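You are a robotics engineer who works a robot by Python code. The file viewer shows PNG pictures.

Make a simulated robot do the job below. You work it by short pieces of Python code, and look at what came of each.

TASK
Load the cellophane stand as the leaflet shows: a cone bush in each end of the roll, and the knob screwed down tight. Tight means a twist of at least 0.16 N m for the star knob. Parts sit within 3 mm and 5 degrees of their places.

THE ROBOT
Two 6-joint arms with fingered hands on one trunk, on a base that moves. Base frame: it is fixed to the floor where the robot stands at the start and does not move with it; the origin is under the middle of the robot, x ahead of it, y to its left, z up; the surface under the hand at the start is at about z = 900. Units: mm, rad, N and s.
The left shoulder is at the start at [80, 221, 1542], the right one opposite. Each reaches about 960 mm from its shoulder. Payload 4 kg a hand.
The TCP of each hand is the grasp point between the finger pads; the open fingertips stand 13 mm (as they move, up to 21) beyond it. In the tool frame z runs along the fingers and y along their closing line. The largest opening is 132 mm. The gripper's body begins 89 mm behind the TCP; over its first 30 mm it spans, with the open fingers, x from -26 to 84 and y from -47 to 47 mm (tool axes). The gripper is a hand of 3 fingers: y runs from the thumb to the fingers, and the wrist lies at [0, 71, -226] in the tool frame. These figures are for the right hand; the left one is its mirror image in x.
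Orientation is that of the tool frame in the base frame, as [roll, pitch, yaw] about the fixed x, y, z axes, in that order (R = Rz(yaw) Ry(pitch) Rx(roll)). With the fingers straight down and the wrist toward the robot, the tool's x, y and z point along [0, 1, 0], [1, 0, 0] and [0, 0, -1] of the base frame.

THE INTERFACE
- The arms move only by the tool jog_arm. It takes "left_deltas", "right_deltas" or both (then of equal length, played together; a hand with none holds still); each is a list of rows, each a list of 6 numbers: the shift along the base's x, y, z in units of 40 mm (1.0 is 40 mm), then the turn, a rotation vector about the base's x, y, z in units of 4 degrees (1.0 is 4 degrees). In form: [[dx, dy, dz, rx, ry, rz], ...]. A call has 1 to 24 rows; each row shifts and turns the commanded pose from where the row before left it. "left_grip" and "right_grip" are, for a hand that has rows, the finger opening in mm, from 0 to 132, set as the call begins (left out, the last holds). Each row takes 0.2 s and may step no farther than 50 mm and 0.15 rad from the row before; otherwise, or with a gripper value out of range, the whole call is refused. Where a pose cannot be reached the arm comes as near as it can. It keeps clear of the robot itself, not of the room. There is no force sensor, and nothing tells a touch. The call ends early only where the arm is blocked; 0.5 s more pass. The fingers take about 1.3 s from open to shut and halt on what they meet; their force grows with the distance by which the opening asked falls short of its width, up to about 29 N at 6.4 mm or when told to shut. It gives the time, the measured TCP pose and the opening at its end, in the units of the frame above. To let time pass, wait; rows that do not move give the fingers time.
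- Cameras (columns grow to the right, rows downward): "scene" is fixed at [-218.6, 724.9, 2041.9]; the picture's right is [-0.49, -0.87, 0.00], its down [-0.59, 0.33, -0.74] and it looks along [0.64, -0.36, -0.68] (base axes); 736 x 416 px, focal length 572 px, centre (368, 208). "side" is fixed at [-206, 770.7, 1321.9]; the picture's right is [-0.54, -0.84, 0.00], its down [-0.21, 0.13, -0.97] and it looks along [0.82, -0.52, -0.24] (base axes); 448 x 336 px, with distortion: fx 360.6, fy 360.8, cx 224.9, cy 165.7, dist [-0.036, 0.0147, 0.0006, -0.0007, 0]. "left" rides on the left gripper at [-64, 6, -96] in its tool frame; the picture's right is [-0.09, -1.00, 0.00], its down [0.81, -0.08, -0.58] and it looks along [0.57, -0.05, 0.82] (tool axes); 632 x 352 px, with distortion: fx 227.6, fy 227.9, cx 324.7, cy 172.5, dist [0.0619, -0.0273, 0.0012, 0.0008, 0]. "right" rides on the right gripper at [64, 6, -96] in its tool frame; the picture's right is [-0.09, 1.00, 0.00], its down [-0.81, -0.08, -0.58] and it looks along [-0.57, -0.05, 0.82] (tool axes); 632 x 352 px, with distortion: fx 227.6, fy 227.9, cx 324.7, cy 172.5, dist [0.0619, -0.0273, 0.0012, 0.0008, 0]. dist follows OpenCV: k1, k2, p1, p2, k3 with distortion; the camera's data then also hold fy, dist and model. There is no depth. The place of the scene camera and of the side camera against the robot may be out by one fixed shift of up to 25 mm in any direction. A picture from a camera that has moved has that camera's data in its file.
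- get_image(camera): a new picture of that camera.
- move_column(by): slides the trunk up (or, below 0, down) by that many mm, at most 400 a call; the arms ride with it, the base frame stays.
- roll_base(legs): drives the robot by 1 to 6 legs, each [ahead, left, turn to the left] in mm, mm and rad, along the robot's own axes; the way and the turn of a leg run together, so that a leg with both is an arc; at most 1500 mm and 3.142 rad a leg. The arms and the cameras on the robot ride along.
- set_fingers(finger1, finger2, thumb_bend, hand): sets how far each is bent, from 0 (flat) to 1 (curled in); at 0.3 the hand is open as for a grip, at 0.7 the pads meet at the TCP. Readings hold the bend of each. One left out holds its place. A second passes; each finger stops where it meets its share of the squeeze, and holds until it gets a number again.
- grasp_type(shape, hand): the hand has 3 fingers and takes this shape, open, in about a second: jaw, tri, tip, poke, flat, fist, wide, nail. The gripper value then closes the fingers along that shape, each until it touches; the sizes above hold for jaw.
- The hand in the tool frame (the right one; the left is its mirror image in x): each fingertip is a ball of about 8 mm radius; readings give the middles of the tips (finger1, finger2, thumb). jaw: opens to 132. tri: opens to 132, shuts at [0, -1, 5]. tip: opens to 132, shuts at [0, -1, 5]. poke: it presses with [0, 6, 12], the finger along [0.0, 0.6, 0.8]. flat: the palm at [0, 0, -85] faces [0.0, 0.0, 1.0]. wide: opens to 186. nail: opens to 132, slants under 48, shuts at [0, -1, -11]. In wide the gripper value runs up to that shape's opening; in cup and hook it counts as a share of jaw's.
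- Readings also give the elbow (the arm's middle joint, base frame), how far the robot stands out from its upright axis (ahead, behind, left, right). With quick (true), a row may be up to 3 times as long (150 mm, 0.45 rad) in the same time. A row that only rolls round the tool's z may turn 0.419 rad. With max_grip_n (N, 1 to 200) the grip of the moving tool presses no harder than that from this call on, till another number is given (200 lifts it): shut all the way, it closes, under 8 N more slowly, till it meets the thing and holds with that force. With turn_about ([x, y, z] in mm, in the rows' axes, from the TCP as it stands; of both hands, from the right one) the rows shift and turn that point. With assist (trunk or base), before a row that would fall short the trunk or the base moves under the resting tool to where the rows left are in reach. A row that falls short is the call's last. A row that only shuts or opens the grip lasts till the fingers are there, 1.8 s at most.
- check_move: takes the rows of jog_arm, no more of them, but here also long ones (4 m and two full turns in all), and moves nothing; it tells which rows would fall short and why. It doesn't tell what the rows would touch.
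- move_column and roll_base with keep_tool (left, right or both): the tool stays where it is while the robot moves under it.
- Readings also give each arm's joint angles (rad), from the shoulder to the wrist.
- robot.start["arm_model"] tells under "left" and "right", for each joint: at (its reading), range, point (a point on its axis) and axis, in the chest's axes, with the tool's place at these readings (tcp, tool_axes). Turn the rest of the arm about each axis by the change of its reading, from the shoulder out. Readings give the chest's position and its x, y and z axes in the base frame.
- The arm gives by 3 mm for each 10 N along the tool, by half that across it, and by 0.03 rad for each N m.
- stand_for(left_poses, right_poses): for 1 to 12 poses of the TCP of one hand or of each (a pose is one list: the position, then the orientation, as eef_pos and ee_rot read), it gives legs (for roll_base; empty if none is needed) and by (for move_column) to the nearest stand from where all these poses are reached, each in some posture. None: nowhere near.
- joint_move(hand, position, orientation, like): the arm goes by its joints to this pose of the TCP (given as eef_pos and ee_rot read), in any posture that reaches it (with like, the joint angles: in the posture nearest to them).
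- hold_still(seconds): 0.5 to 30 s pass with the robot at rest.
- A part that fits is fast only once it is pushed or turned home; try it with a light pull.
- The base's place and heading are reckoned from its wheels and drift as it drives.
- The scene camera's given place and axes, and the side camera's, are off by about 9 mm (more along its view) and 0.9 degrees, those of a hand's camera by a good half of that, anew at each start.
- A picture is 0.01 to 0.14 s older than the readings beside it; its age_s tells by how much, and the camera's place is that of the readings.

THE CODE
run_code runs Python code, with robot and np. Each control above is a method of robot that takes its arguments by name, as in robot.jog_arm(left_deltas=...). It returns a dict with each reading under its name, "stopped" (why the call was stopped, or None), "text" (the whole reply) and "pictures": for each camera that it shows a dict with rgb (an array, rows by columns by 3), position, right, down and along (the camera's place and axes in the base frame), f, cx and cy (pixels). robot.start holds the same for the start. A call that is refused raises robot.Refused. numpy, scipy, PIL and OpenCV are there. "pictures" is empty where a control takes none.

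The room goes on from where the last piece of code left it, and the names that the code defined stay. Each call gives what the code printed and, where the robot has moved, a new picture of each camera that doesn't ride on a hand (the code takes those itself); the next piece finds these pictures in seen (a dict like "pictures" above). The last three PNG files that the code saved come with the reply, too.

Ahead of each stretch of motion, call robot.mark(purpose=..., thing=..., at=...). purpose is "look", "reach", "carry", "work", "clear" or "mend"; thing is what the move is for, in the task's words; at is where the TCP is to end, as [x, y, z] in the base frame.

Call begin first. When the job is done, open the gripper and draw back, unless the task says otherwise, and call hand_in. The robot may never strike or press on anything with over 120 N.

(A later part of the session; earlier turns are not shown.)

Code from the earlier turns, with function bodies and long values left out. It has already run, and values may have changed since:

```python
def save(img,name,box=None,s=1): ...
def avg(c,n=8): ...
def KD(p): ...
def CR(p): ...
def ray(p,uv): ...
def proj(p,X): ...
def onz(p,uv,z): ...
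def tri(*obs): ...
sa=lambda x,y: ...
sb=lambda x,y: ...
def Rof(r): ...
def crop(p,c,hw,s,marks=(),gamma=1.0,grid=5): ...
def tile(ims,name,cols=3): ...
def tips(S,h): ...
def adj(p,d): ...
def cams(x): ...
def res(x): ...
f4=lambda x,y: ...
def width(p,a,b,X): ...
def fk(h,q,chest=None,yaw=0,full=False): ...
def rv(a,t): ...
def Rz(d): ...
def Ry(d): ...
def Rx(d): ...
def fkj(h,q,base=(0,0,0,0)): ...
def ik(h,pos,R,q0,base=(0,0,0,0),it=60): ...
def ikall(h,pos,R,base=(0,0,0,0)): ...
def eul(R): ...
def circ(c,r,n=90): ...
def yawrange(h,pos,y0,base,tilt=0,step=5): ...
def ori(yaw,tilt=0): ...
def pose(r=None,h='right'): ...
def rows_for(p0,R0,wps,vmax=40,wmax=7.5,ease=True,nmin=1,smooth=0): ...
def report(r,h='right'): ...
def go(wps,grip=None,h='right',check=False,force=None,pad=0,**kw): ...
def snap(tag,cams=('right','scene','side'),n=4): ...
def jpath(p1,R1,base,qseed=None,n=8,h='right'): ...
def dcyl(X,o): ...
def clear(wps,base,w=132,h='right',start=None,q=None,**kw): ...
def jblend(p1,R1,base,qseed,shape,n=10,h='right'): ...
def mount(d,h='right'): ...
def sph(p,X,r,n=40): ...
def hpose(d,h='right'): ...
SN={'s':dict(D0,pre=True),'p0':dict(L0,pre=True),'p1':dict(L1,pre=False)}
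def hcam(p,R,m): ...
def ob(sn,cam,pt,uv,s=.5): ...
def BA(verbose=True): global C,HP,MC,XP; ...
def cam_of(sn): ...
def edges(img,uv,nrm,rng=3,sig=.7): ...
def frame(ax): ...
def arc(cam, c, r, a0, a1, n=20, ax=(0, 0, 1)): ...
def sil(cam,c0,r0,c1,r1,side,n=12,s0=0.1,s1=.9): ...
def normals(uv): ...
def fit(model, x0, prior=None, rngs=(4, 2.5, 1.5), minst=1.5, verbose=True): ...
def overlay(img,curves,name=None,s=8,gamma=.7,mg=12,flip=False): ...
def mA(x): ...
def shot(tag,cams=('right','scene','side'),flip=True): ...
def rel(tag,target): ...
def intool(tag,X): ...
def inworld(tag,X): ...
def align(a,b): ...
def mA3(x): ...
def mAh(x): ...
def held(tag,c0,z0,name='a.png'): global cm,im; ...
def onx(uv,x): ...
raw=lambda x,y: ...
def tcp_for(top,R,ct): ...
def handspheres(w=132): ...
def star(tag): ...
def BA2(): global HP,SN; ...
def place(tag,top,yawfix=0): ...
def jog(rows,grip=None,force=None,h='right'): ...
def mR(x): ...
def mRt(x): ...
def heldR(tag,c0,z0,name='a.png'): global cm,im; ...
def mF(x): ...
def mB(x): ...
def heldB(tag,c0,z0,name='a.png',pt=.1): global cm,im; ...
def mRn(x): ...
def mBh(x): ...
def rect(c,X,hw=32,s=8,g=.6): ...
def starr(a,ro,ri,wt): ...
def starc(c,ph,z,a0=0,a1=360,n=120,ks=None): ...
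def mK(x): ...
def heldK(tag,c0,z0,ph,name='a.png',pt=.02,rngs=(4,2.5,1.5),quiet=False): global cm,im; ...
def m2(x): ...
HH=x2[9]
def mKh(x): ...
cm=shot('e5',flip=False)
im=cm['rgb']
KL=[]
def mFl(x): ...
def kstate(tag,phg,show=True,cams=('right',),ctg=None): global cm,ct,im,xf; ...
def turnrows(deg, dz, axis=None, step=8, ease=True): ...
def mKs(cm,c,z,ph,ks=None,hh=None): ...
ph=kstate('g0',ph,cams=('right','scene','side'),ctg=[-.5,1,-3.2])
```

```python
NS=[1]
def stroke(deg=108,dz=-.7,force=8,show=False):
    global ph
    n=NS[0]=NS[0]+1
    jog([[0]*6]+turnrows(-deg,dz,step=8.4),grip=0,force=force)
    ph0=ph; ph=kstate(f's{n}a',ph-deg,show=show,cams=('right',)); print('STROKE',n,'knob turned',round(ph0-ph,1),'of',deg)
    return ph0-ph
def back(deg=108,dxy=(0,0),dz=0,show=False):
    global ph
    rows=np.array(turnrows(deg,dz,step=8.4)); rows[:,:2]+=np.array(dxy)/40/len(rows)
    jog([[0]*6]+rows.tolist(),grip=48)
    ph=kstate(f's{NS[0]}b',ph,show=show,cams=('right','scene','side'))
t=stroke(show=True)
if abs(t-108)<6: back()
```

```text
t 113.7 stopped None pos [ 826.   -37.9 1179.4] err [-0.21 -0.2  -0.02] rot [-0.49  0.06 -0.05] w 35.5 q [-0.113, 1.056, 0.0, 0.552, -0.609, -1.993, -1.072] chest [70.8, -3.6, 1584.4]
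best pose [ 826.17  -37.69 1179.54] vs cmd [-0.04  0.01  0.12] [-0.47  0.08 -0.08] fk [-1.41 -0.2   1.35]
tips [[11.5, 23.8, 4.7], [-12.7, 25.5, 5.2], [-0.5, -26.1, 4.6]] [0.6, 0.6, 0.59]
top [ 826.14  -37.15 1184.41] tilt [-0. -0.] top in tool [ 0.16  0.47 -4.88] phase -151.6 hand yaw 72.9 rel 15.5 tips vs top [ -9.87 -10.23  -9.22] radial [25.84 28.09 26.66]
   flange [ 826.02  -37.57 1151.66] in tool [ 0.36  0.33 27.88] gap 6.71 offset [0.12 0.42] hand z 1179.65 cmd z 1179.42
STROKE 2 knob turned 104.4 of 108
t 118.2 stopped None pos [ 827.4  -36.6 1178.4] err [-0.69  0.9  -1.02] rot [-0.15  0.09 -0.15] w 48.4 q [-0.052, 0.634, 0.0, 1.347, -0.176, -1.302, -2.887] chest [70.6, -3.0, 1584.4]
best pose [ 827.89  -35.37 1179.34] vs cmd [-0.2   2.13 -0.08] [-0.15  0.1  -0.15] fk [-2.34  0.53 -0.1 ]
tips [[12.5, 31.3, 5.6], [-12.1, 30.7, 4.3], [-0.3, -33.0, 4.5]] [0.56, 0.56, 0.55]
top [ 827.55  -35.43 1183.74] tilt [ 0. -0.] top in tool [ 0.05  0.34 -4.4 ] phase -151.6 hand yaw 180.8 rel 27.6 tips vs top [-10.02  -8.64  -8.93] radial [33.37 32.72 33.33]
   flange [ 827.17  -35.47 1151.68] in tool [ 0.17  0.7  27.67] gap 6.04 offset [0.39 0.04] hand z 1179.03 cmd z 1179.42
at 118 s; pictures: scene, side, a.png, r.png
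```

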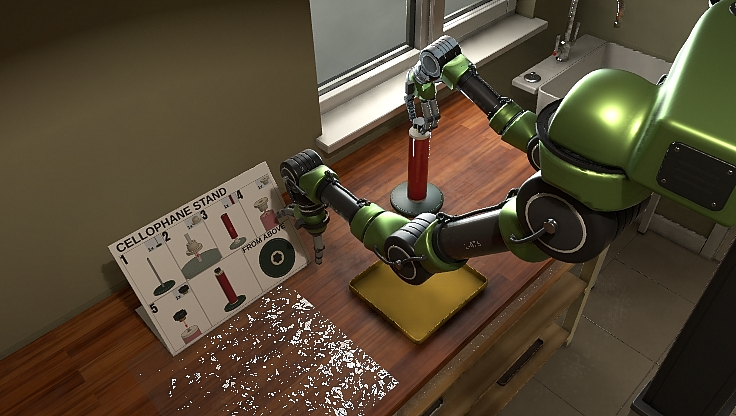

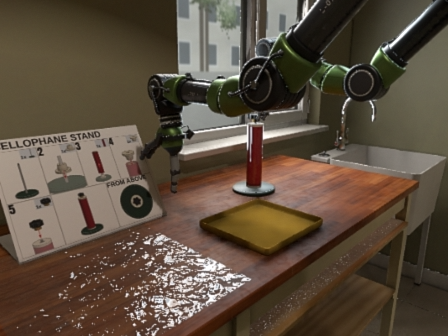

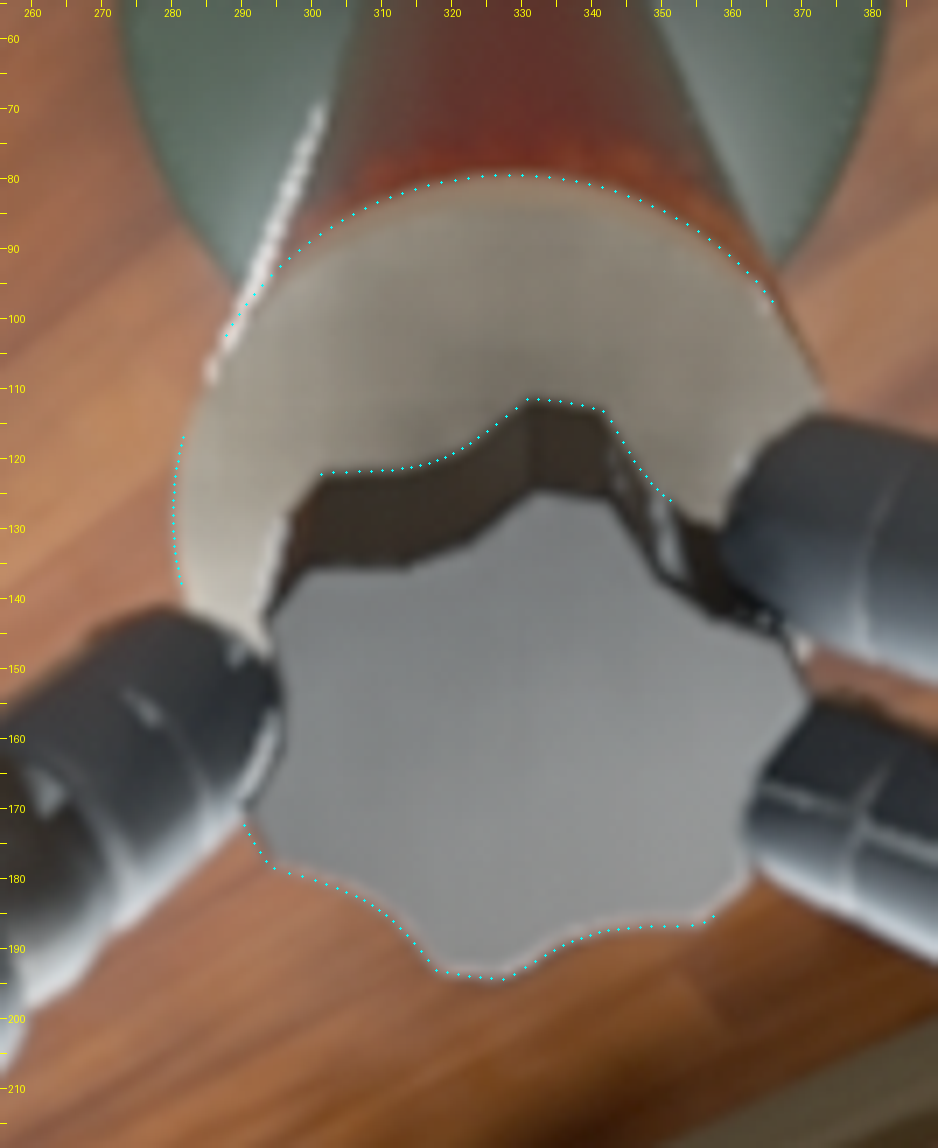

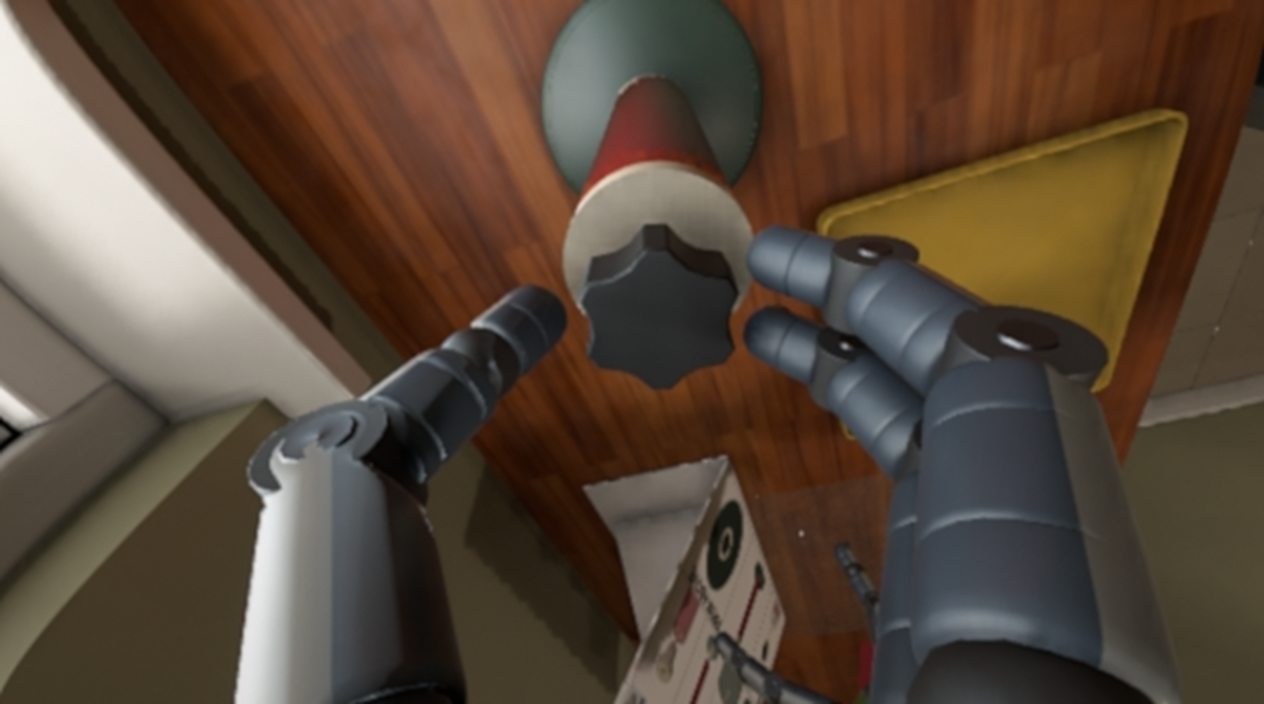

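```python
ims=[]
for t in('e4','g0','s2b'):
    ims.append(crop(SN[t]['scene'],(418,165),(32,60),7,[],.6))
for t in('e4','g0','s2b'):
    ims.append(crop(SN[t]['side'],(254,155),(26,46),9,[],.6))
tile(ims,'a.png',3)
tile([crop(SN[t]['right'],(327,50),(60,50),7,[],.6) for t in('g0','s2b')],'b.png',2)
for a,b in [('g0','s2b')]:
    for c,sl in [('scene',np.s_[145:215,390:445]),('side',np.s_[130:198,230:276])]:
        print(c,np.abs(SN[a][c]['rgb'][sl].astype(float)-SN[b][c]['rgb'][sl]).mean())
```

```text
scene 0.541038961038961
side 0.6507885763000852
at 118 s; pictures: a.png, b.png
```

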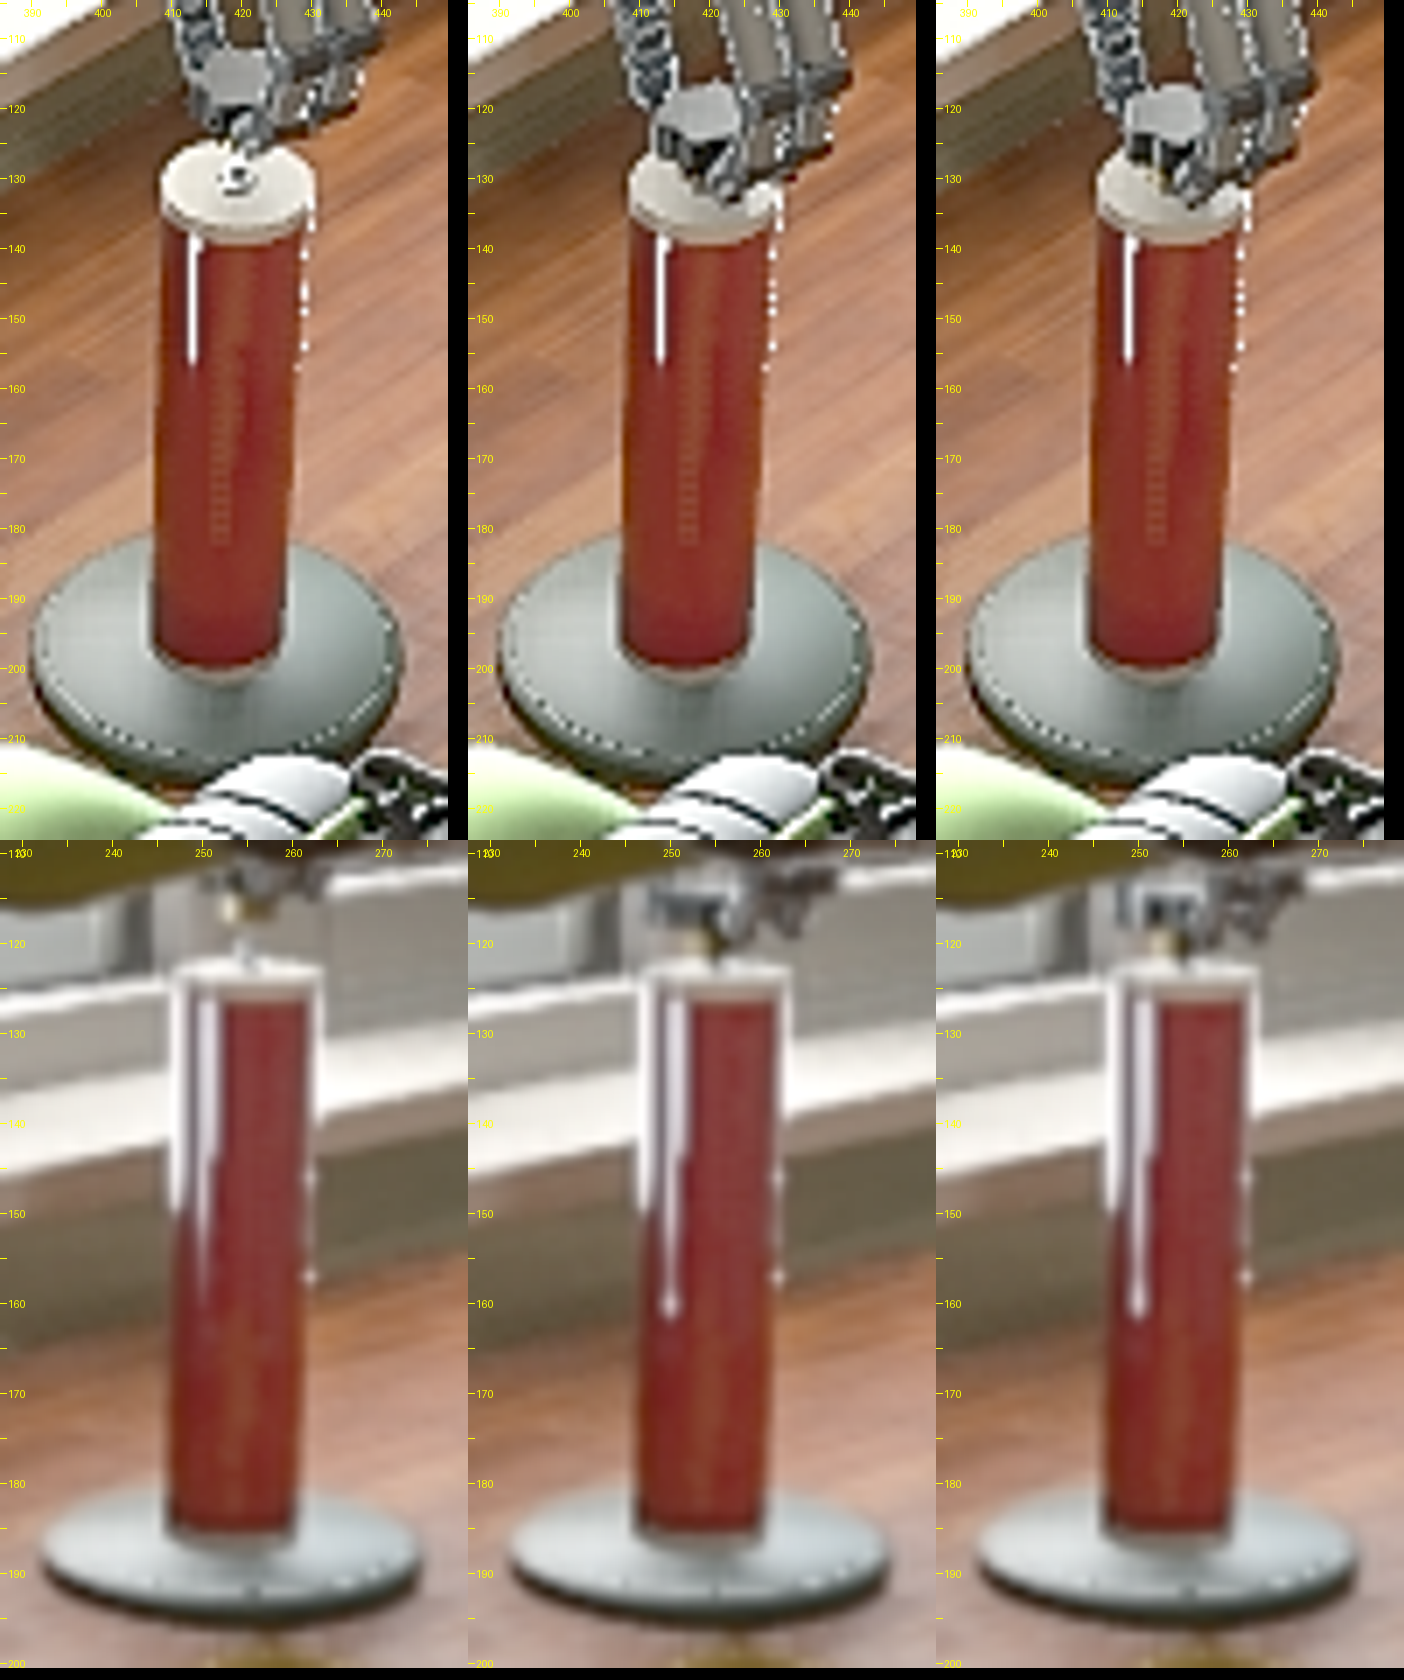

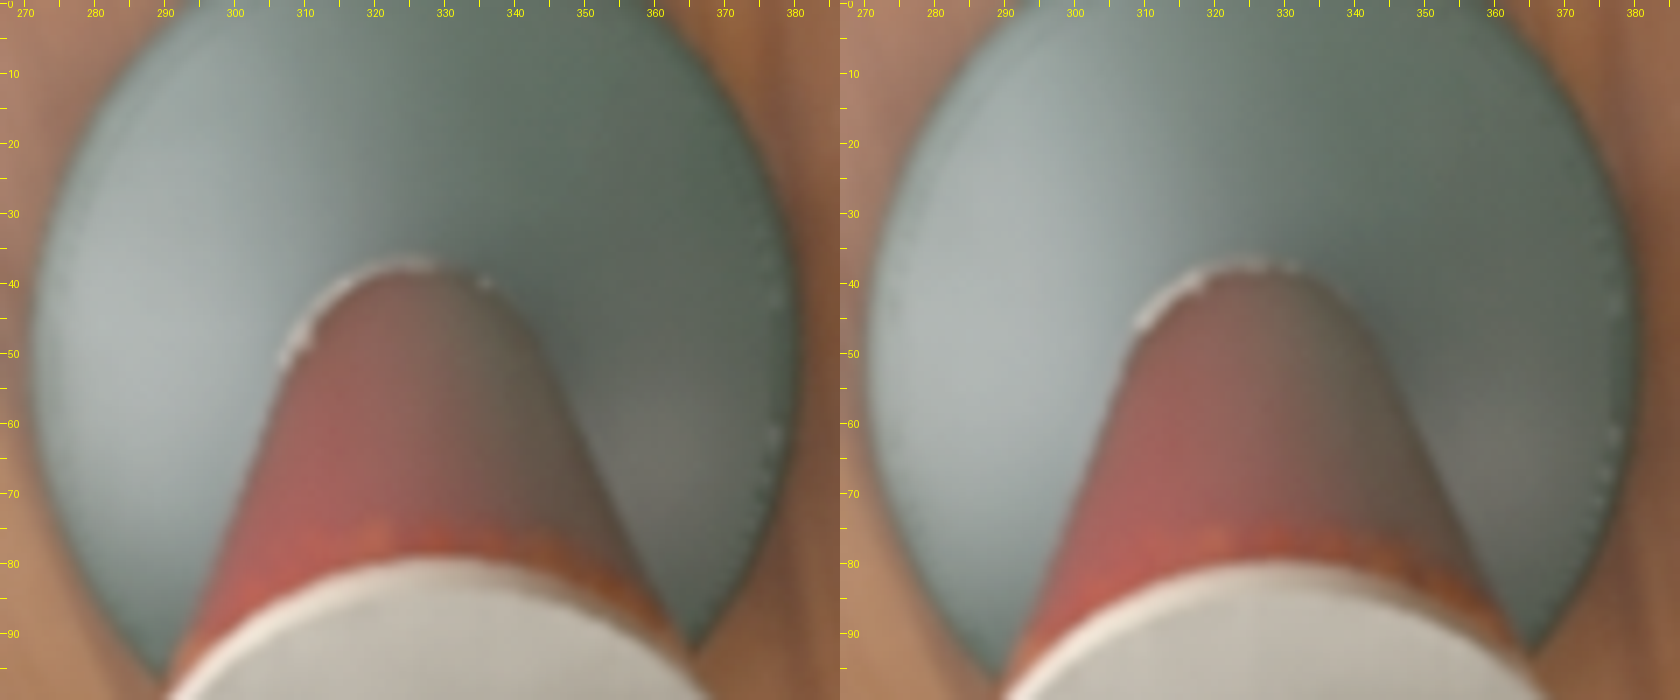

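```python
def gapfit(tag,ph,show=False,free=True):
    global cm,im
    cm=cam_of(tag); im=cm['rgb']; top=inworld(tag,[0,.7,0])
    def m(x):
        f=x[:3]; k=f+[.42,.15,26+x[3]]
        cs=[(im,arc(cm,f-[0,0,8],29.2,-52,55,60)),(im,arc(cm,f,29.2,68,110 if free else 95,30))]
        if free: cs.append((im,arc(cm,f,29.2,-105,-88,12)))
        return cs+mKs(cm,k,[0,0,1],x[4])
    g=[k[3]-26-1151.7 for k in KL if k[0]==tag][-1]
    x=fit(m,[top[0]-.4,top[1],1151.7,g,ph],prior=[3,3,1,3,5],rngs=(3,2,1.2),minst=.8,verbose=False)
    if show: overlay(im,[c for i,c in m(x)],'a.png',7,mg=15)
    return round(x[3],2),x[:3]
print(gapfit('e7',60.4,free=False),gapfit('g0',-47.2),gapfit('s2b',-151.6))
for i in range(2):
    t=stroke(dz=-.3)
    if abs(t-108)>7: break
    back(); print('GAP',gapfit(f's{NS[0]}b',ph,True))
```

```text
(np.float64(6.52), array([ 826.5 ,  -36.27, 1151.45])) (np.float64(6.04), array([ 826.56,  -35.88, 1151.35])) (np.float64(5.85), array([ 827.15,  -35.51, 1151.78]))
t 122.6 stopped None pos [ 826.3  -37.5 1177.7] err [ 0.09  0.2  -1.42] rot [-0.13  0.07 -0.17] w 33.4 q [-0.112, 1.052, 0.0, 0.553, -0.606, -1.991, -1.068] chest [70.9, -3.5, 1584.4]
best pose [ 826.78  -36.94 1178.69] vs cmd [ 0.58  0.76 -0.43] [-0.14  0.04 -0.22] fk [-1.97 -0.66 -0.87]
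tips [[11.9, 25.4, 5.9], [-11.9, 24.0, 5.3], [-0.1, -24.6, 4.0]] [0.6, 0.6, 0.6]
top [ 826.58  -36.22 1184.15] tilt [-0.  0.] top in tool [ 0.38  0.6  -5.46] phase -259.6 hand yaw 72.8 rel 27.6 tips vs top [-11.52 -10.78  -9.37] radial [27.28 26.42 25.24]
   flange [ 826.43  -36.67 1151.67] in tool [ 0.57  0.25 27.02] gap 6.45 offset [0.15 0.45] hand z 1178.25 cmd z 1179.12
STROKE 3 knob turned 108.0 of 108
t 127.0 stopped None pos [ 826.1  -37.5 1179. ] err [-1.99 -0.   -0.12] rot [-0.03 -0.09 -0.04] w 48.6 q [-0.049, 0.63, 0.0, 1.354, -0.171, -1.3, -2.89] chest [70.6, -3.0, 1584.4]
best pose [ 827.26  -37.71 1179.85] vs cmd [-0.83 -0.21  0.73] [ 0.03 -0.07 -0.02] fk [-2.42 -0.58  0.44]
tips [[12.0, 32.0, 4.8], [-12.5, 32.8, 4.9], [-0.3, -34.6, 3.2]] [0.56, 0.56, 0.55]
top [ 826.6   -36.86 1182.86] tilt [-0. -0.] top in tool [-0.88  0.63 -3.  ] phase -259.3 hand yaw 181.0 rel -20.3 tips vs top [-7.95 -7.9  -6.13] radial [33.87 34.2  35.25]
   flange [ 826.29  -37.12 1151.68] in tool [-0.44  1.02 28.17] gap 5.16 offset [0.31 0.26] hand z 1179.45 cmd z 1179.12
GAP (np.float64(5.36), array([ 826.28,  -37.08, 1151.59]))
t 131.4 stopped None pos [ 826.9  -37.1 1177.6] err [ 0.69  0.6  -1.22] rot [-0.    0.09  0.12] w 34.3 q [-0.112, 1.047, 0.0, 0.565, -0.606, -1.993, -1.079] chest [70.8, -2.4, 1584.2]
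best pose [ 827.39  -36.82 1178.69] vs cmd [ 1.18  0.88 -0.13] [-0.03  0.08  0.21] fk [-2.43 -0.13 -0.12]
tips [[12.3, 23.3, 4.8], [-12.0, 23.7, 5.4], [0.0, -27.2, 4.0]] [0.61, 0.6, 0.59]
top [ 827.88  -37.01 1183.33] tilt [-0.  0.] top in tool [-0.55 -0.05 -4.64] phase -365.2 hand yaw 73.2 rel -18.4 tips vs top [ -9.54 -10.03  -8.58] radial [26.61 26.37 27.17]
   flange [ 827.58  -37.36 1151.66] in tool [-0.23 -0.41 27.04] gap 5.63 offset [0.3  0.35] hand z 1178.33 cmd z 1178.82
STROKE 4 knob turned 105.9 of 108
t 135.8 stopped None pos [ 826.2  -38.8 1179.2] err [-1.89 -1.3   0.38] rot [-0.09 -0.03 -0.1 ] w 47.6 q [-0.051, 0.628, 0.0, 1.356, -0.173, -1.302, -2.889] chest [70.8, -2.9, 1584.3]
best pose [ 826.35  -37.96 1179.62] vs cmd [-1.73 -0.46  0.8 ] [-0.02 -0.07 -0.1 ] fk [-3.61  0.04  0.13]
tips [[11.5, 31.3, 5.2], [-12.1, 32.2, 4.6], [-0.1, -33.2, 4.0]] [0.56, 0.56, 0.55]
top [ 826.56  -37.11 1183.15] tilt [ 0. -0.] top in tool [-0.86 -0.23 -3.52] phase -364.6 hand yaw 180.9 rel -5.5 tips vs top [-8.85 -8.13 -7.45] radial [33.83 34.32 33.  ]
   flange [ 826.3   -37.11 1151.68] in tool [-0.7   0.1  27.94] gap 5.45 offset [0.25 0.  ] hand z 1179.07 cmd z 1178.82
GAP (np.float64(4.97), array([ 826.18,  -37.25, 1152.15]))
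at 136 s; pictures: scene, side, r.png, a.png
```

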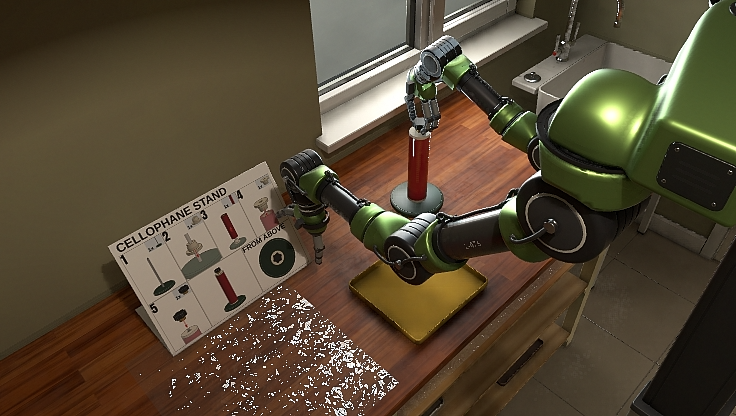

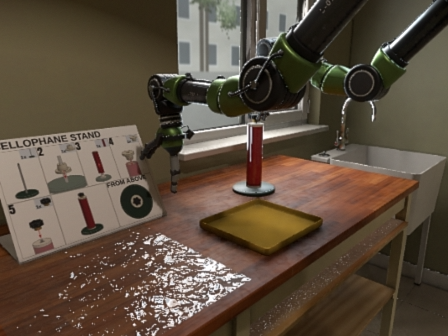

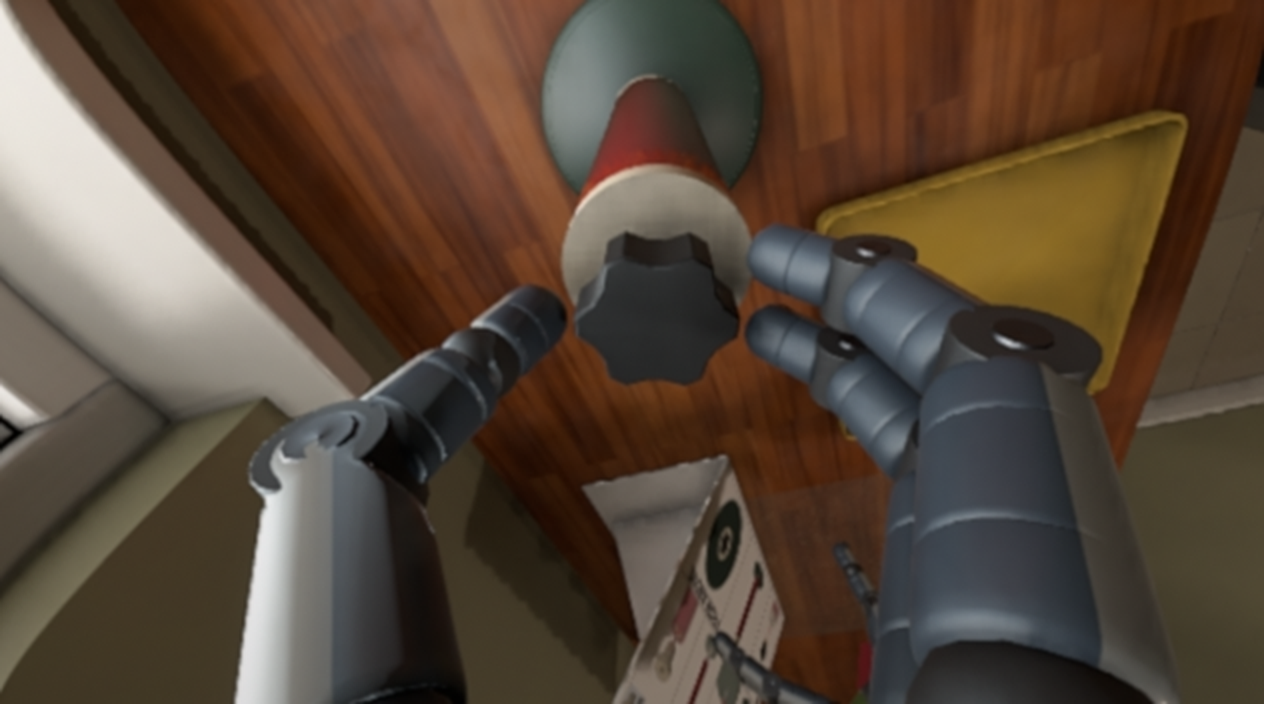

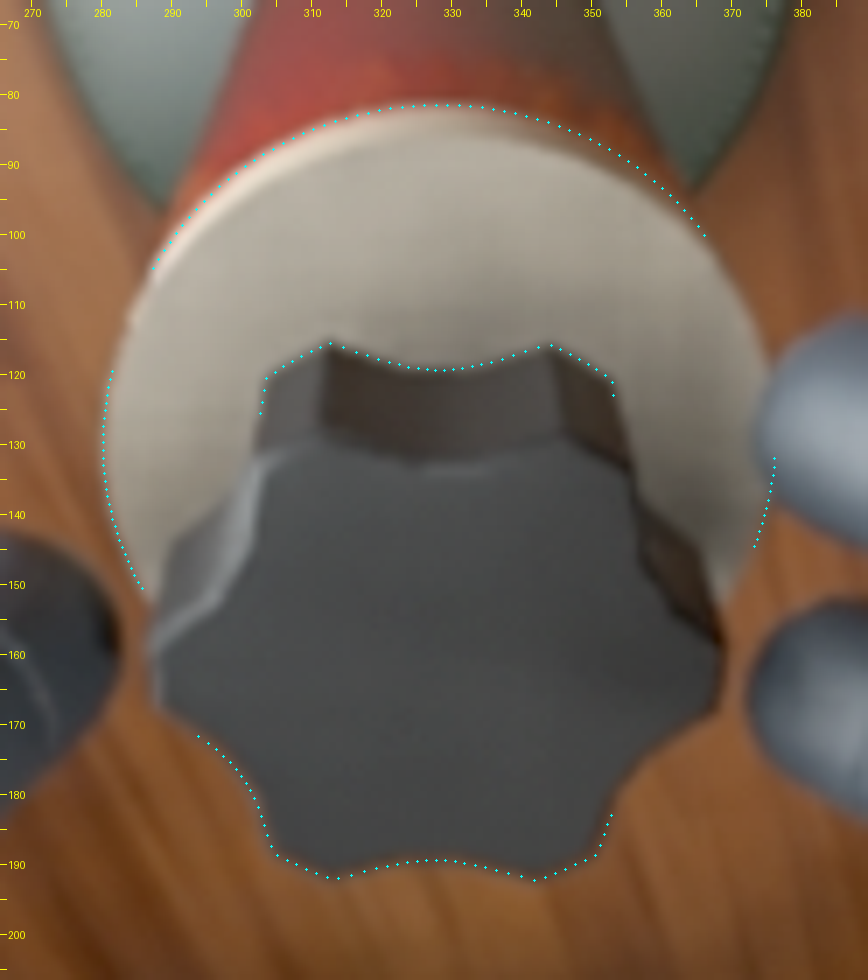

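```python
def standdiff(a,b):
    out=[]
    for cam,sl in (('scene',np.s_[145:215,390:445]),('side',np.s_[130:198,230:276])):
        A=SN[a][cam]['rgb'][sl].astype(float); Bb=SN[b][cam]['rgb'][sl].astype(float)
        out.append(round(np.abs(A-Bb).mean(),2))
    return out
robot.mark(purpose='work',thing='star knob',at=[828.1,-37.5,1177.3])
GAPS=[4.97]
for i in range(4):
    t=stroke(dz=-.38)
    if abs(t-108)>7:
        print('slip?'); break
    back()
    g=gapfit(f's{NS[0]}b',ph,show=(i==3)); GAPS.append(g[0])
    sd=standdiff('s4b',f's{NS[0]}b')
    print('GAP',g,'stand diff',sd)
    if max(sd)>1.5 or GAPS[-1]<1.0: break
print(GAPS)
```

```text
t 140.2 stopped None pos [ 825.5  -36.9 1178.8] err [-0.71  0.8   0.36] rot [-0.13  0.25  0.18] w 34.1 q [-0.113, 1.051, 0.0, 0.557, -0.606, -1.991, -1.075] chest [71.2, -2.9, 1584.2]
best pose [ 826.09  -37.12 1178.37] vs cmd [-0.12  0.58 -0.08] [-0.17  0.19  0.15] fk [-2.18  0.35  0.37]
tips [[12.0, 24.1, 5.7], [-11.5, 24.5, 5.6], [-0.2, -25.8, 3.4]] [0.61, 0.6, 0.59]
top [ 826.51  -37.04 1183.4 ] tilt [-0.  0.] top in tool [-0.4   0.17 -5.03] phase -471.7 hand yaw 73.1 rel -4.8 tips vs top [-10.88 -10.71  -8.3 ] radial [26.89 26.71 26.01]
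   flange [ 826.32  -37.57 1151.67] in tool [-0.27 -0.24 26.7 ] gap 5.7 offset [0.19 0.53] hand z 1178.15 cmd z 1178.44
STROKE 5 knob turned 107.1 of 108
t 144.6 stopped None pos [ 826.3  -37.3 1177.1] err [-1.79  0.2  -1.34] rot [-0.14 -0.03 -0.04] w 49.1 q [-0.051, 0.63, 0.0, 1.353, -0.173, -1.302, -2.89] chest [70.9, -2.9, 1584.3]
best pose [ 826.78  -36.87 1178.24] vs cmd [-1.3   0.63 -0.2 ] [-0.15  0.04 -0.04] fk [-3.18  0.07  0.61]
tips [[12.0, 31.8, 4.9], [-11.7, 31.9, 4.5], [0.7, -33.4, 4.6]] [0.56, 0.55, 0.55]
top [ 826.89  -36.01 1181.45] tilt [ 0. -0.] top in tool [-0.87 -0.12 -3.21] phase -471.8 hand yaw 181.0 rel 7.2 tips vs top [-8.15 -7.69 -7.8 ] radial [34.41 33.81 33.31]
   flange [ 826.4   -36.47 1151.68] in tool [-0.33  0.38 26.56] gap 3.75 offset [0.49 0.46] hand z 1178.18 cmd z 1178.44
GAP (np.float64(4.7), array([ 826.52,  -36.24, 1150.84])) stand diff [np.float64(2.23), np.float64(0.47)]
[4.97, np.float64(4.7)]
at 145 s; pictures: scene, side, r.png
```

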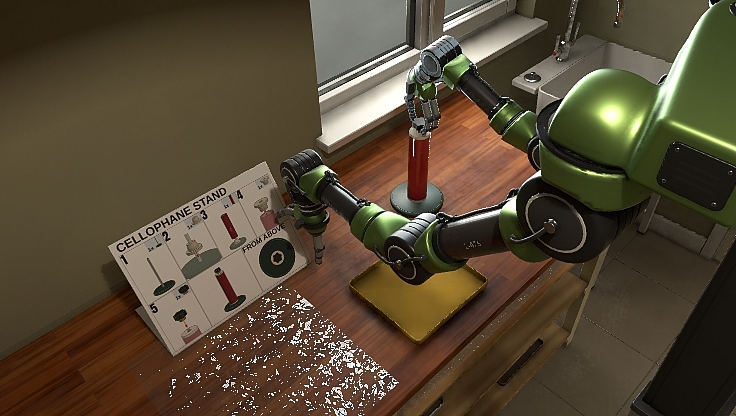

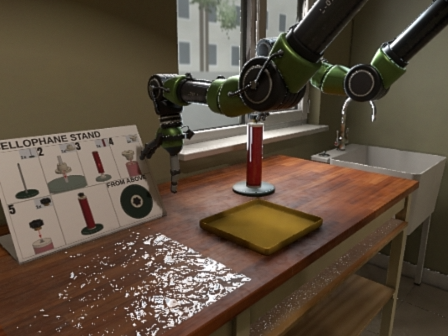

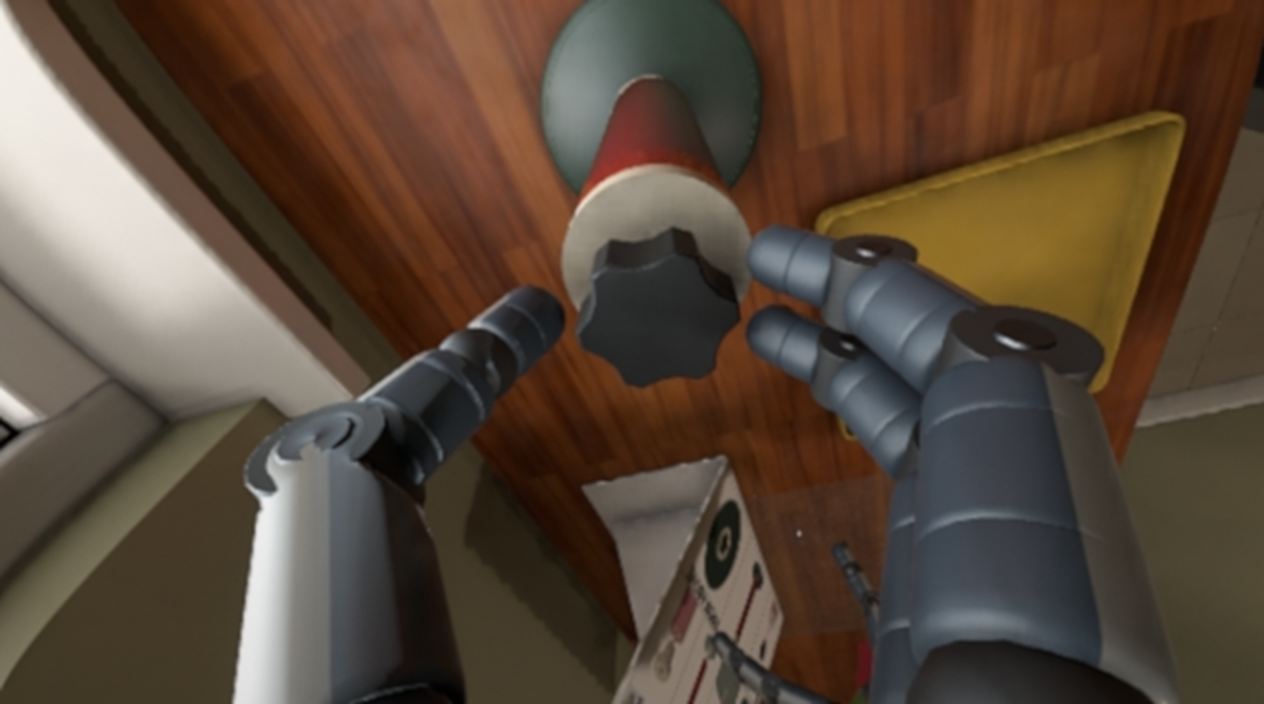

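```python
from PIL import Image
def cmpimg(a,b,name='d.png'):
    rows=[]
    for cam,sl in (('scene',np.s_[120:225,380:455]),('side',np.s_[100:205,218:293])):
        A=SN[a][cam]['rgb'][sl].astype(float); Bb=SN[b][cam]['rgb'][sl].astype(float)
        k=(A.sum()/Bb.sum()); print(cam,'gain',round(k,3), 'diff after gain', round(np.abs(A-Bb*k).mean(),2))
        rows.append(np.hstack([A,Bb,np.clip(np.abs(A-Bb*k)*6,0,255)]))
    im_=np.vstack(rows).astype(np.uint8)
    Image.fromarray(im_).resize((im_.shape[1]*5,im_.shape[0]*5),Image.BICUBIC).save(name)
cmpimg('s4b','s5b')
```

```text
scene gain 1.019 diff after gain 3.09
side gain 1.003 diff after gain 1.04
at 145 s; pictures: d.png
```

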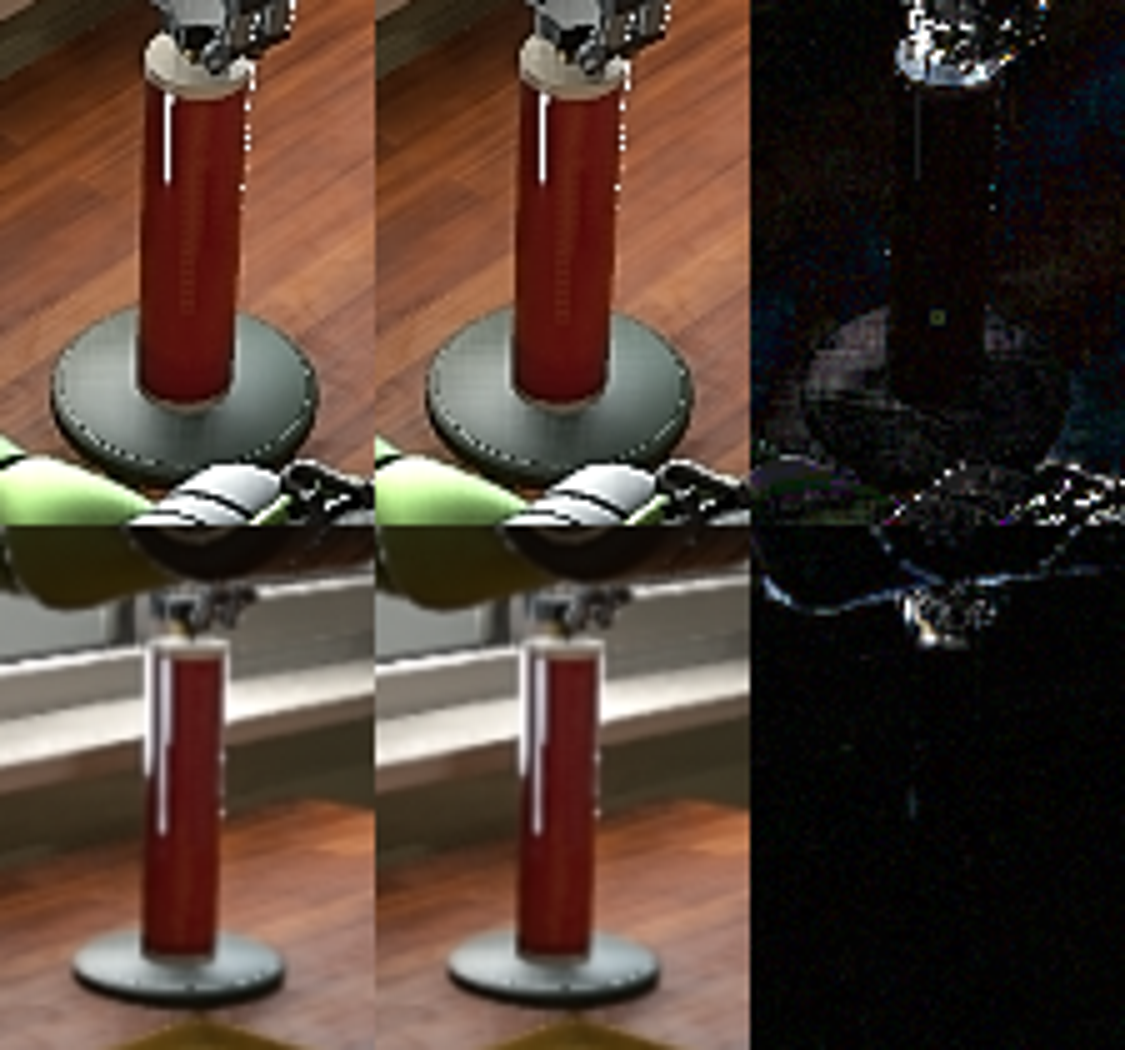

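```python
import cv2
def standdiff(a,b):
    out=[]
    for cam,sl in (('scene',np.s_[145:208,390:445]),('side',np.s_[130:198,230:276])):
        hp=lambda I:(I.astype(np.float32)-cv2.GaussianBlur(I.astype(np.float32),(0,0),2.0))[sl]
        out.append(round(float(np.abs(hp(SN[a][cam]['rgb'])-hp(SN[b][cam]['rgb'])).mean()),2))
    return out
print(standdiff('s3b','s4b'),standdiff('s4b','s5b'))
for i in range(5):
    t=stroke(dz=-.38)
    if abs(t-108)>7:
        print('slip?'); break
    back()
    g=gapfit(f's{NS[0]}b',ph,show=True); GAPS.append(g[0])
    sd=standdiff(f's{NS[0]-1}b',f's{NS[0]}b')
    print('GAP',g,'stand diff',sd)
    if max(sd)>1.5 or GAPS[-1]<1.0: break
print(GAPS)
```

```text
[0.53, 0.57] [1.13, 0.49]
t 149.2 stopped None pos [ 826.6  -36.8 1176.8] err [ 0.39  0.9  -1.26] rot [-0.01  0.27  0.18] w 34.3 q [-0.112, 1.052, 0.0, 0.555, -0.604, -1.99, -1.075] chest [70.9, -2.6, 1584.3]
best pose [ 827.19  -36.22 1178.2 ] vs cmd [0.98 1.48 0.13] [-0.03  0.17  0.1 ] fk [-2.04  0.16  0.64]
tips [[12.2, 24.2, 5.0], [-11.9, 23.9, 5.4], [-1.0, -27.2, 3.6]] [0.61, 0.6, 0.59]
top [ 827.56  -36.58 1182.77] tilt [-0. -0.] top in tool [-0.47 -0.24 -4.57] phase -578.3 hand yaw 73.1 rel 8.5 tips vs top [ -9.67 -10.    -8.11] radial [27.5  26.7  26.98]
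   flange [ 827.35  -36.94 1151.67] in tool [-0.29 -0.58 26.53] gap 5.07 offset [0.21 0.36] hand z 1178.03 cmd z 1178.06
STROKE 6 knob turned 106.5 of 108
t 153.6 stopped None pos [ 826.7  -36.6 1178.8] err [-1.39  0.9   0.74] rot [-0.03  0.21 -0.09] w 47.8 q [-0.051, 0.632, 0.0, 1.353, -0.173, -1.304, -2.887] chest [70.9, -2.8, 1584.3]
best pose [ 826.67  -35.57 1179.89] vs cmd [-1.42  1.93  1.83] [ 0.03  0.16 -0.12] fk [-2.85  0.45  2.15]
tips [[11.8, 32.4, 4.9], [-11.9, 31.5, 6.2], [-0.3, -32.6, 3.9]] [0.56, 0.55, 0.55]
top [ 826.78  -35.5  1182.44] tilt [ 0. -0.] top in tool [-0.08 -0.1  -2.55] phase -578.2 hand yaw 180.9 rel 20.9 tips vs top [-7.47 -8.63 -6.51] radial [34.6  33.77 32.49]
   flange [ 826.54  -35.44 1151.68] in tool [ 0.05  0.08 28.21] gap 4.74 offset [ 0.24 -0.06] hand z 1179.67 cmd z 1178.06
GAP (np.float64(4.23), array([ 826.43,  -35.58, 1152.11])) stand diff [1.09, 0.48]
t 157.6 stopped None pos [ 827.   -37.6 1177.9] err [0.79 0.1  0.22] rot [0.01 0.33 0.18] w 33.7 q [-0.112, 1.056, 0.0, 0.548, -0.606, -1.988, -1.077] chest [71.3, -2.9, 1584.2]
best pose [ 827.12  -36.72 1178.04] vs cmd [0.91 0.97 0.36] [-0.06  0.29  0.25] fk [-1.77 -0.16  1.54]
tips [[12.6, 22.8, 4.1], [-12.1, 23.1, 5.7], [0.1, -25.7, 4.6]] [0.61, 0.61, 0.59]
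top [ 827.07  -36.82 1182.25] tilt [-0. -0.] top in tool [ 0.01 -0.13 -4.21] phase -684.0 hand yaw 73.3 rel 22.8 tips vs top [-8.4  -9.98 -8.72] radial [26.12 26.17 25.61]
   flange [ 826.85  -37.14 1151.66] in tool [ 0.16 -0.38 26.38] gap 4.55 offset [0.22 0.31] hand z 1178.07 cmd z 1177.68
STROKE 7 knob turned 105.7 of 108
t 162.0 stopped None pos [ 826.2  -37.4 1179.5] err [-1.89  0.1   1.82] rot [-0.26  0.15 -0.09] w 47.8 q [-0.052, 0.632, 0.0, 1.353, -0.175, -1.306, -2.889] chest [70.9, -2.8, 1584.3]
best pose [ 826.49  -36.13 1179.44] vs cmd [-1.6   1.37  1.76] [-0.23  0.22 -0.06] fk [-3.33  0.33  2.43]
tips [[13.0, 31.7, 5.2], [-12.2, 31.6, 5.1], [0.1, -32.4, 4.8]] [0.56, 0.55, 0.55]
top [ 826.8   -36.35 1181.28] tilt [-0.  0.] top in tool [ 0.22 -0.3  -1.84] phase -683.9 hand yaw 180.9 rel -24.9 tips vs top [-6.97 -6.83 -6.73] radial [34.47 34.26 32.08]
   flange [ 826.38  -36.57 1151.67] in tool [ 0.48  0.04 27.78] gap 3.58 offset [0.42 0.22] hand z 1179.33 cmd z 1177.68
GAP (np.float64(3.92), array([ 826.42,  -36.51, 1151.39])) stand diff [0.55, 0.51]
t 166.4 stopped None pos [ 827.   -36.9 1178.7] err [0.79 0.8  1.4 ] rot [-0.2   0.03 -0.05] w 35.4 q [-0.113, 1.044, 0.0, 0.574, -0.611, -1.997, -1.077] chest [72.2, -3.6, 1584.9]
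best pose [ 827.39  -37.05 1178.45] vs cmd [1.18 0.64 1.15] [-0.23 -0.03 -0.02] fk [-1.95 -0.45  2.61]
tips [[11.9, 23.6, 4.7], [-12.7, 24.1, 4.8], [0.1, -26.8, 4.7]] [0.6, 0.61, 0.59]
top [ 827.21  -36.91 1182.16] tilt [-0.  0.] top in tool [ 0.19  0.06 -3.72] phase -791.7 hand yaw 73.0 rel -24.7 tips vs top [-8.61 -8.54 -8.29] radial [26.23 27.27 26.9 ]
   flange [ 827.07  -37.31 1151.67] in tool [ 0.43 -0.21 26.78] gap 4.46 offset [0.14 0.39] hand z 1178.8 cmd z 1177.3
STROKE 8 knob turned 107.8 of 108
t 170.7 stopped None pos [ 826.9  -37.4 1180.2] err [-1.19  0.1   2.9 ] rot [-0.08 -0.15  0.31] w 48.2 q [-0.051, 0.628, 0.0, 1.36, -0.169, -1.306, -2.892] chest [70.3, -3.1, 1584.1]
best pose [ 826.88  -37.66 1180.46] vs cmd [-1.21 -0.16  3.16] [-0.04 -0.1   0.25] fk [-4.23  0.58  2.89]
tips [[11.9, 30.6, 4.5], [-12.1, 32.4, 5.6], [-0.8, -33.0, 3.6]] [0.56, 0.56, 0.55]
top [ 827.55  -37.46 1181.24] tilt [-0. -0.] top in tool [-0.19 -0.68 -0.77] phase -791.2 hand yaw 181.2 rel -12.4 tips vs top [-5.41 -6.41 -4.28] radial [33.51 35.15 32.34]
   flange [ 827.36  -37.63 1151.68] in tool [ 0.12 -0.4  28.78] gap 3.54 offset [0.19 0.17] hand z 1179.97 cmd z 1177.3
GAP (np.float64(3.42), array([ 827.23,  -37.7 , 1151.93])) stand diff [0.64, 0.78]
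t 174.9 stopped None pos [ 825.9  -37.  1178.2] err [-0.31  0.7   1.28] rot [-0.04  0.16  0.12] w 34.0 q [-0.113, 1.044, 0.0, 0.578, -0.609, -2.0, -1.08] chest [73.0, -2.3, 1585.3]
best pose [ 826.5   -36.36 1179.36] vs cmd [0.29 1.33 2.43] [-0.12  0.1   0.08] fk [-2.07  0.24  4.18]
tips [[11.4, 23.3, 5.2], [-12.0, 22.8, 4.7], [0.4, -26.5, 3.9]] [0.61, 0.61, 0.59]
top [ 826.91  -37.   1181.68] tilt [-0.  0.] top in tool [-0.59 -0.5  -2.32] phase -896.1 hand yaw 73.1 rel -9.2 tips vs top [-7.66 -7.06 -6.13] radial [26.61 25.93 26.04]
   flange [ 826.55  -37.49 1151.67] in tool [-0.26 -0.96 27.69] gap 3.98 offset [0.36 0.5 ] hand z 1179.94 cmd z 1176.92
STROKE 9 knob turned 104.9 of 108
t 179.3 stopped None pos [ 827.2  -37.1 1178.8] err [-0.89  0.4   1.88] rot [-0.14 -0.03 -0.04] w 48.0 q [-0.051, 0.628, 0.0, 1.358, -0.173, -1.304, -2.89] chest [71.4, -3.2, 1584.1]
best pose [ 826.57  -37.16 1179.18] vs cmd [-1.51  0.33  2.26] [-0.09  0.    0.03] fk [-3.8  -0.1   2.68]
tips [[12.0, 31.2, 5.3], [-12.5, 31.7, 4.7], [0.1, -32.6, 3.2]] [0.56, 0.56, 0.55]
top [ 827.22  -36.56 1180.67] tilt [ 0. -0.] top in tool [-0.6  -0.66 -1.49] phase -895.9 hand yaw 181.0 rel 3.1 tips vs top [-6.87 -6.18 -4.66] radial [34.24 34.48 31.95]
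   flange [ 826.84  -36.69 1151.68] in tool [-0.36 -0.25 27.5 ] gap 2.97 offset [0.38 0.14] hand z 1178.92 cmd z 1176.92
GAP (np.float64(3.05), array([ 826.82,  -36.7 , 1151.61])) stand diff [0.64, 0.8]
t 183.6 stopped None pos [ 825.8  -36.1 1178.4] err [-0.41  1.6   1.86] rot [-0.02  0.22  0.01] w 35.9 q [-0.112, 1.044, 0.0, 0.574, -0.606, -2.0, -1.079] chest [71.4, -2.5, 1583.9]
best pose [ 825.73  -36.25 1179.05] vs cmd [-0.47  1.45  2.51] [0.   0.15 0.  ] fk [-2.97 -0.11  3.17]
tips [[11.9, 22.9, 4.6], [-12.4, 24.1, 4.7], [0.2, -27.3, 3.6]] [0.61, 0.6, 0.58]
top [ 826.39  -37.22 1181.73] tilt [-0. -0.] top in tool [-0.92 -0.74 -2.68] phase -1000.2 hand yaw 73.0 rel 6.8 tips vs top [-7.36 -7.39 -6.24] radial [26.88 27.37 26.59]
   flange [ 826.29  -37.62 1151.67] in tool [-0.85 -1.1  27.39] gap 4.03 offset [0.11 0.4 ] hand z 1178.81 cmd z 1176.54
STROKE 10 knob turned 104.3 of 108
t 188.0 stopped None pos [ 826.7  -37.  1178.2] err [-1.39  0.5   1.66] rot [-0.03 -0.03 -0.04] w 48.1 q [-0.051, 0.627, 0.0, 1.36, -0.173, -1.302, -2.889] chest [69.3, -2.3, 1584.9]
best pose [ 826.75  -36.75 1178.43] vs cmd [-1.34  0.75  1.88] [-0.01 -0.06 -0.02] fk [-3.52  0.06  3.35]
tips [[11.6, 31.6, 5.1], [-11.5, 31.0, 5.8], [0.4, -33.1, 3.7]] [0.56, 0.55, 0.55]
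top [ 827.71  -36.04 1179.86] tilt [0. 0.] top in tool [-0.69 -0.98 -1.42] phase -1000.0 hand yaw 181.0 rel 19.0 tips vs top [-6.66 -7.23 -5.06] radial [34.8  33.76 32.15]
   flange [ 827.2   -36.32 1151.69] in tool [-0.27 -0.41 26.74] gap 2.16 offset [0.51 0.28] hand z 1178.78 cmd z 1176.54
GAP (np.float64(2.79), array([ 827.31,  -36.15, 1151.  ])) stand diff [0.53, 0.69]
[4.97, np.float64(4.7), np.float64(4.23), np.float64(3.92), np.float64(3.42), np.float64(3.05), np.float64(2.79)]
at 188 s; pictures: scene, side, r.png, a.png
```

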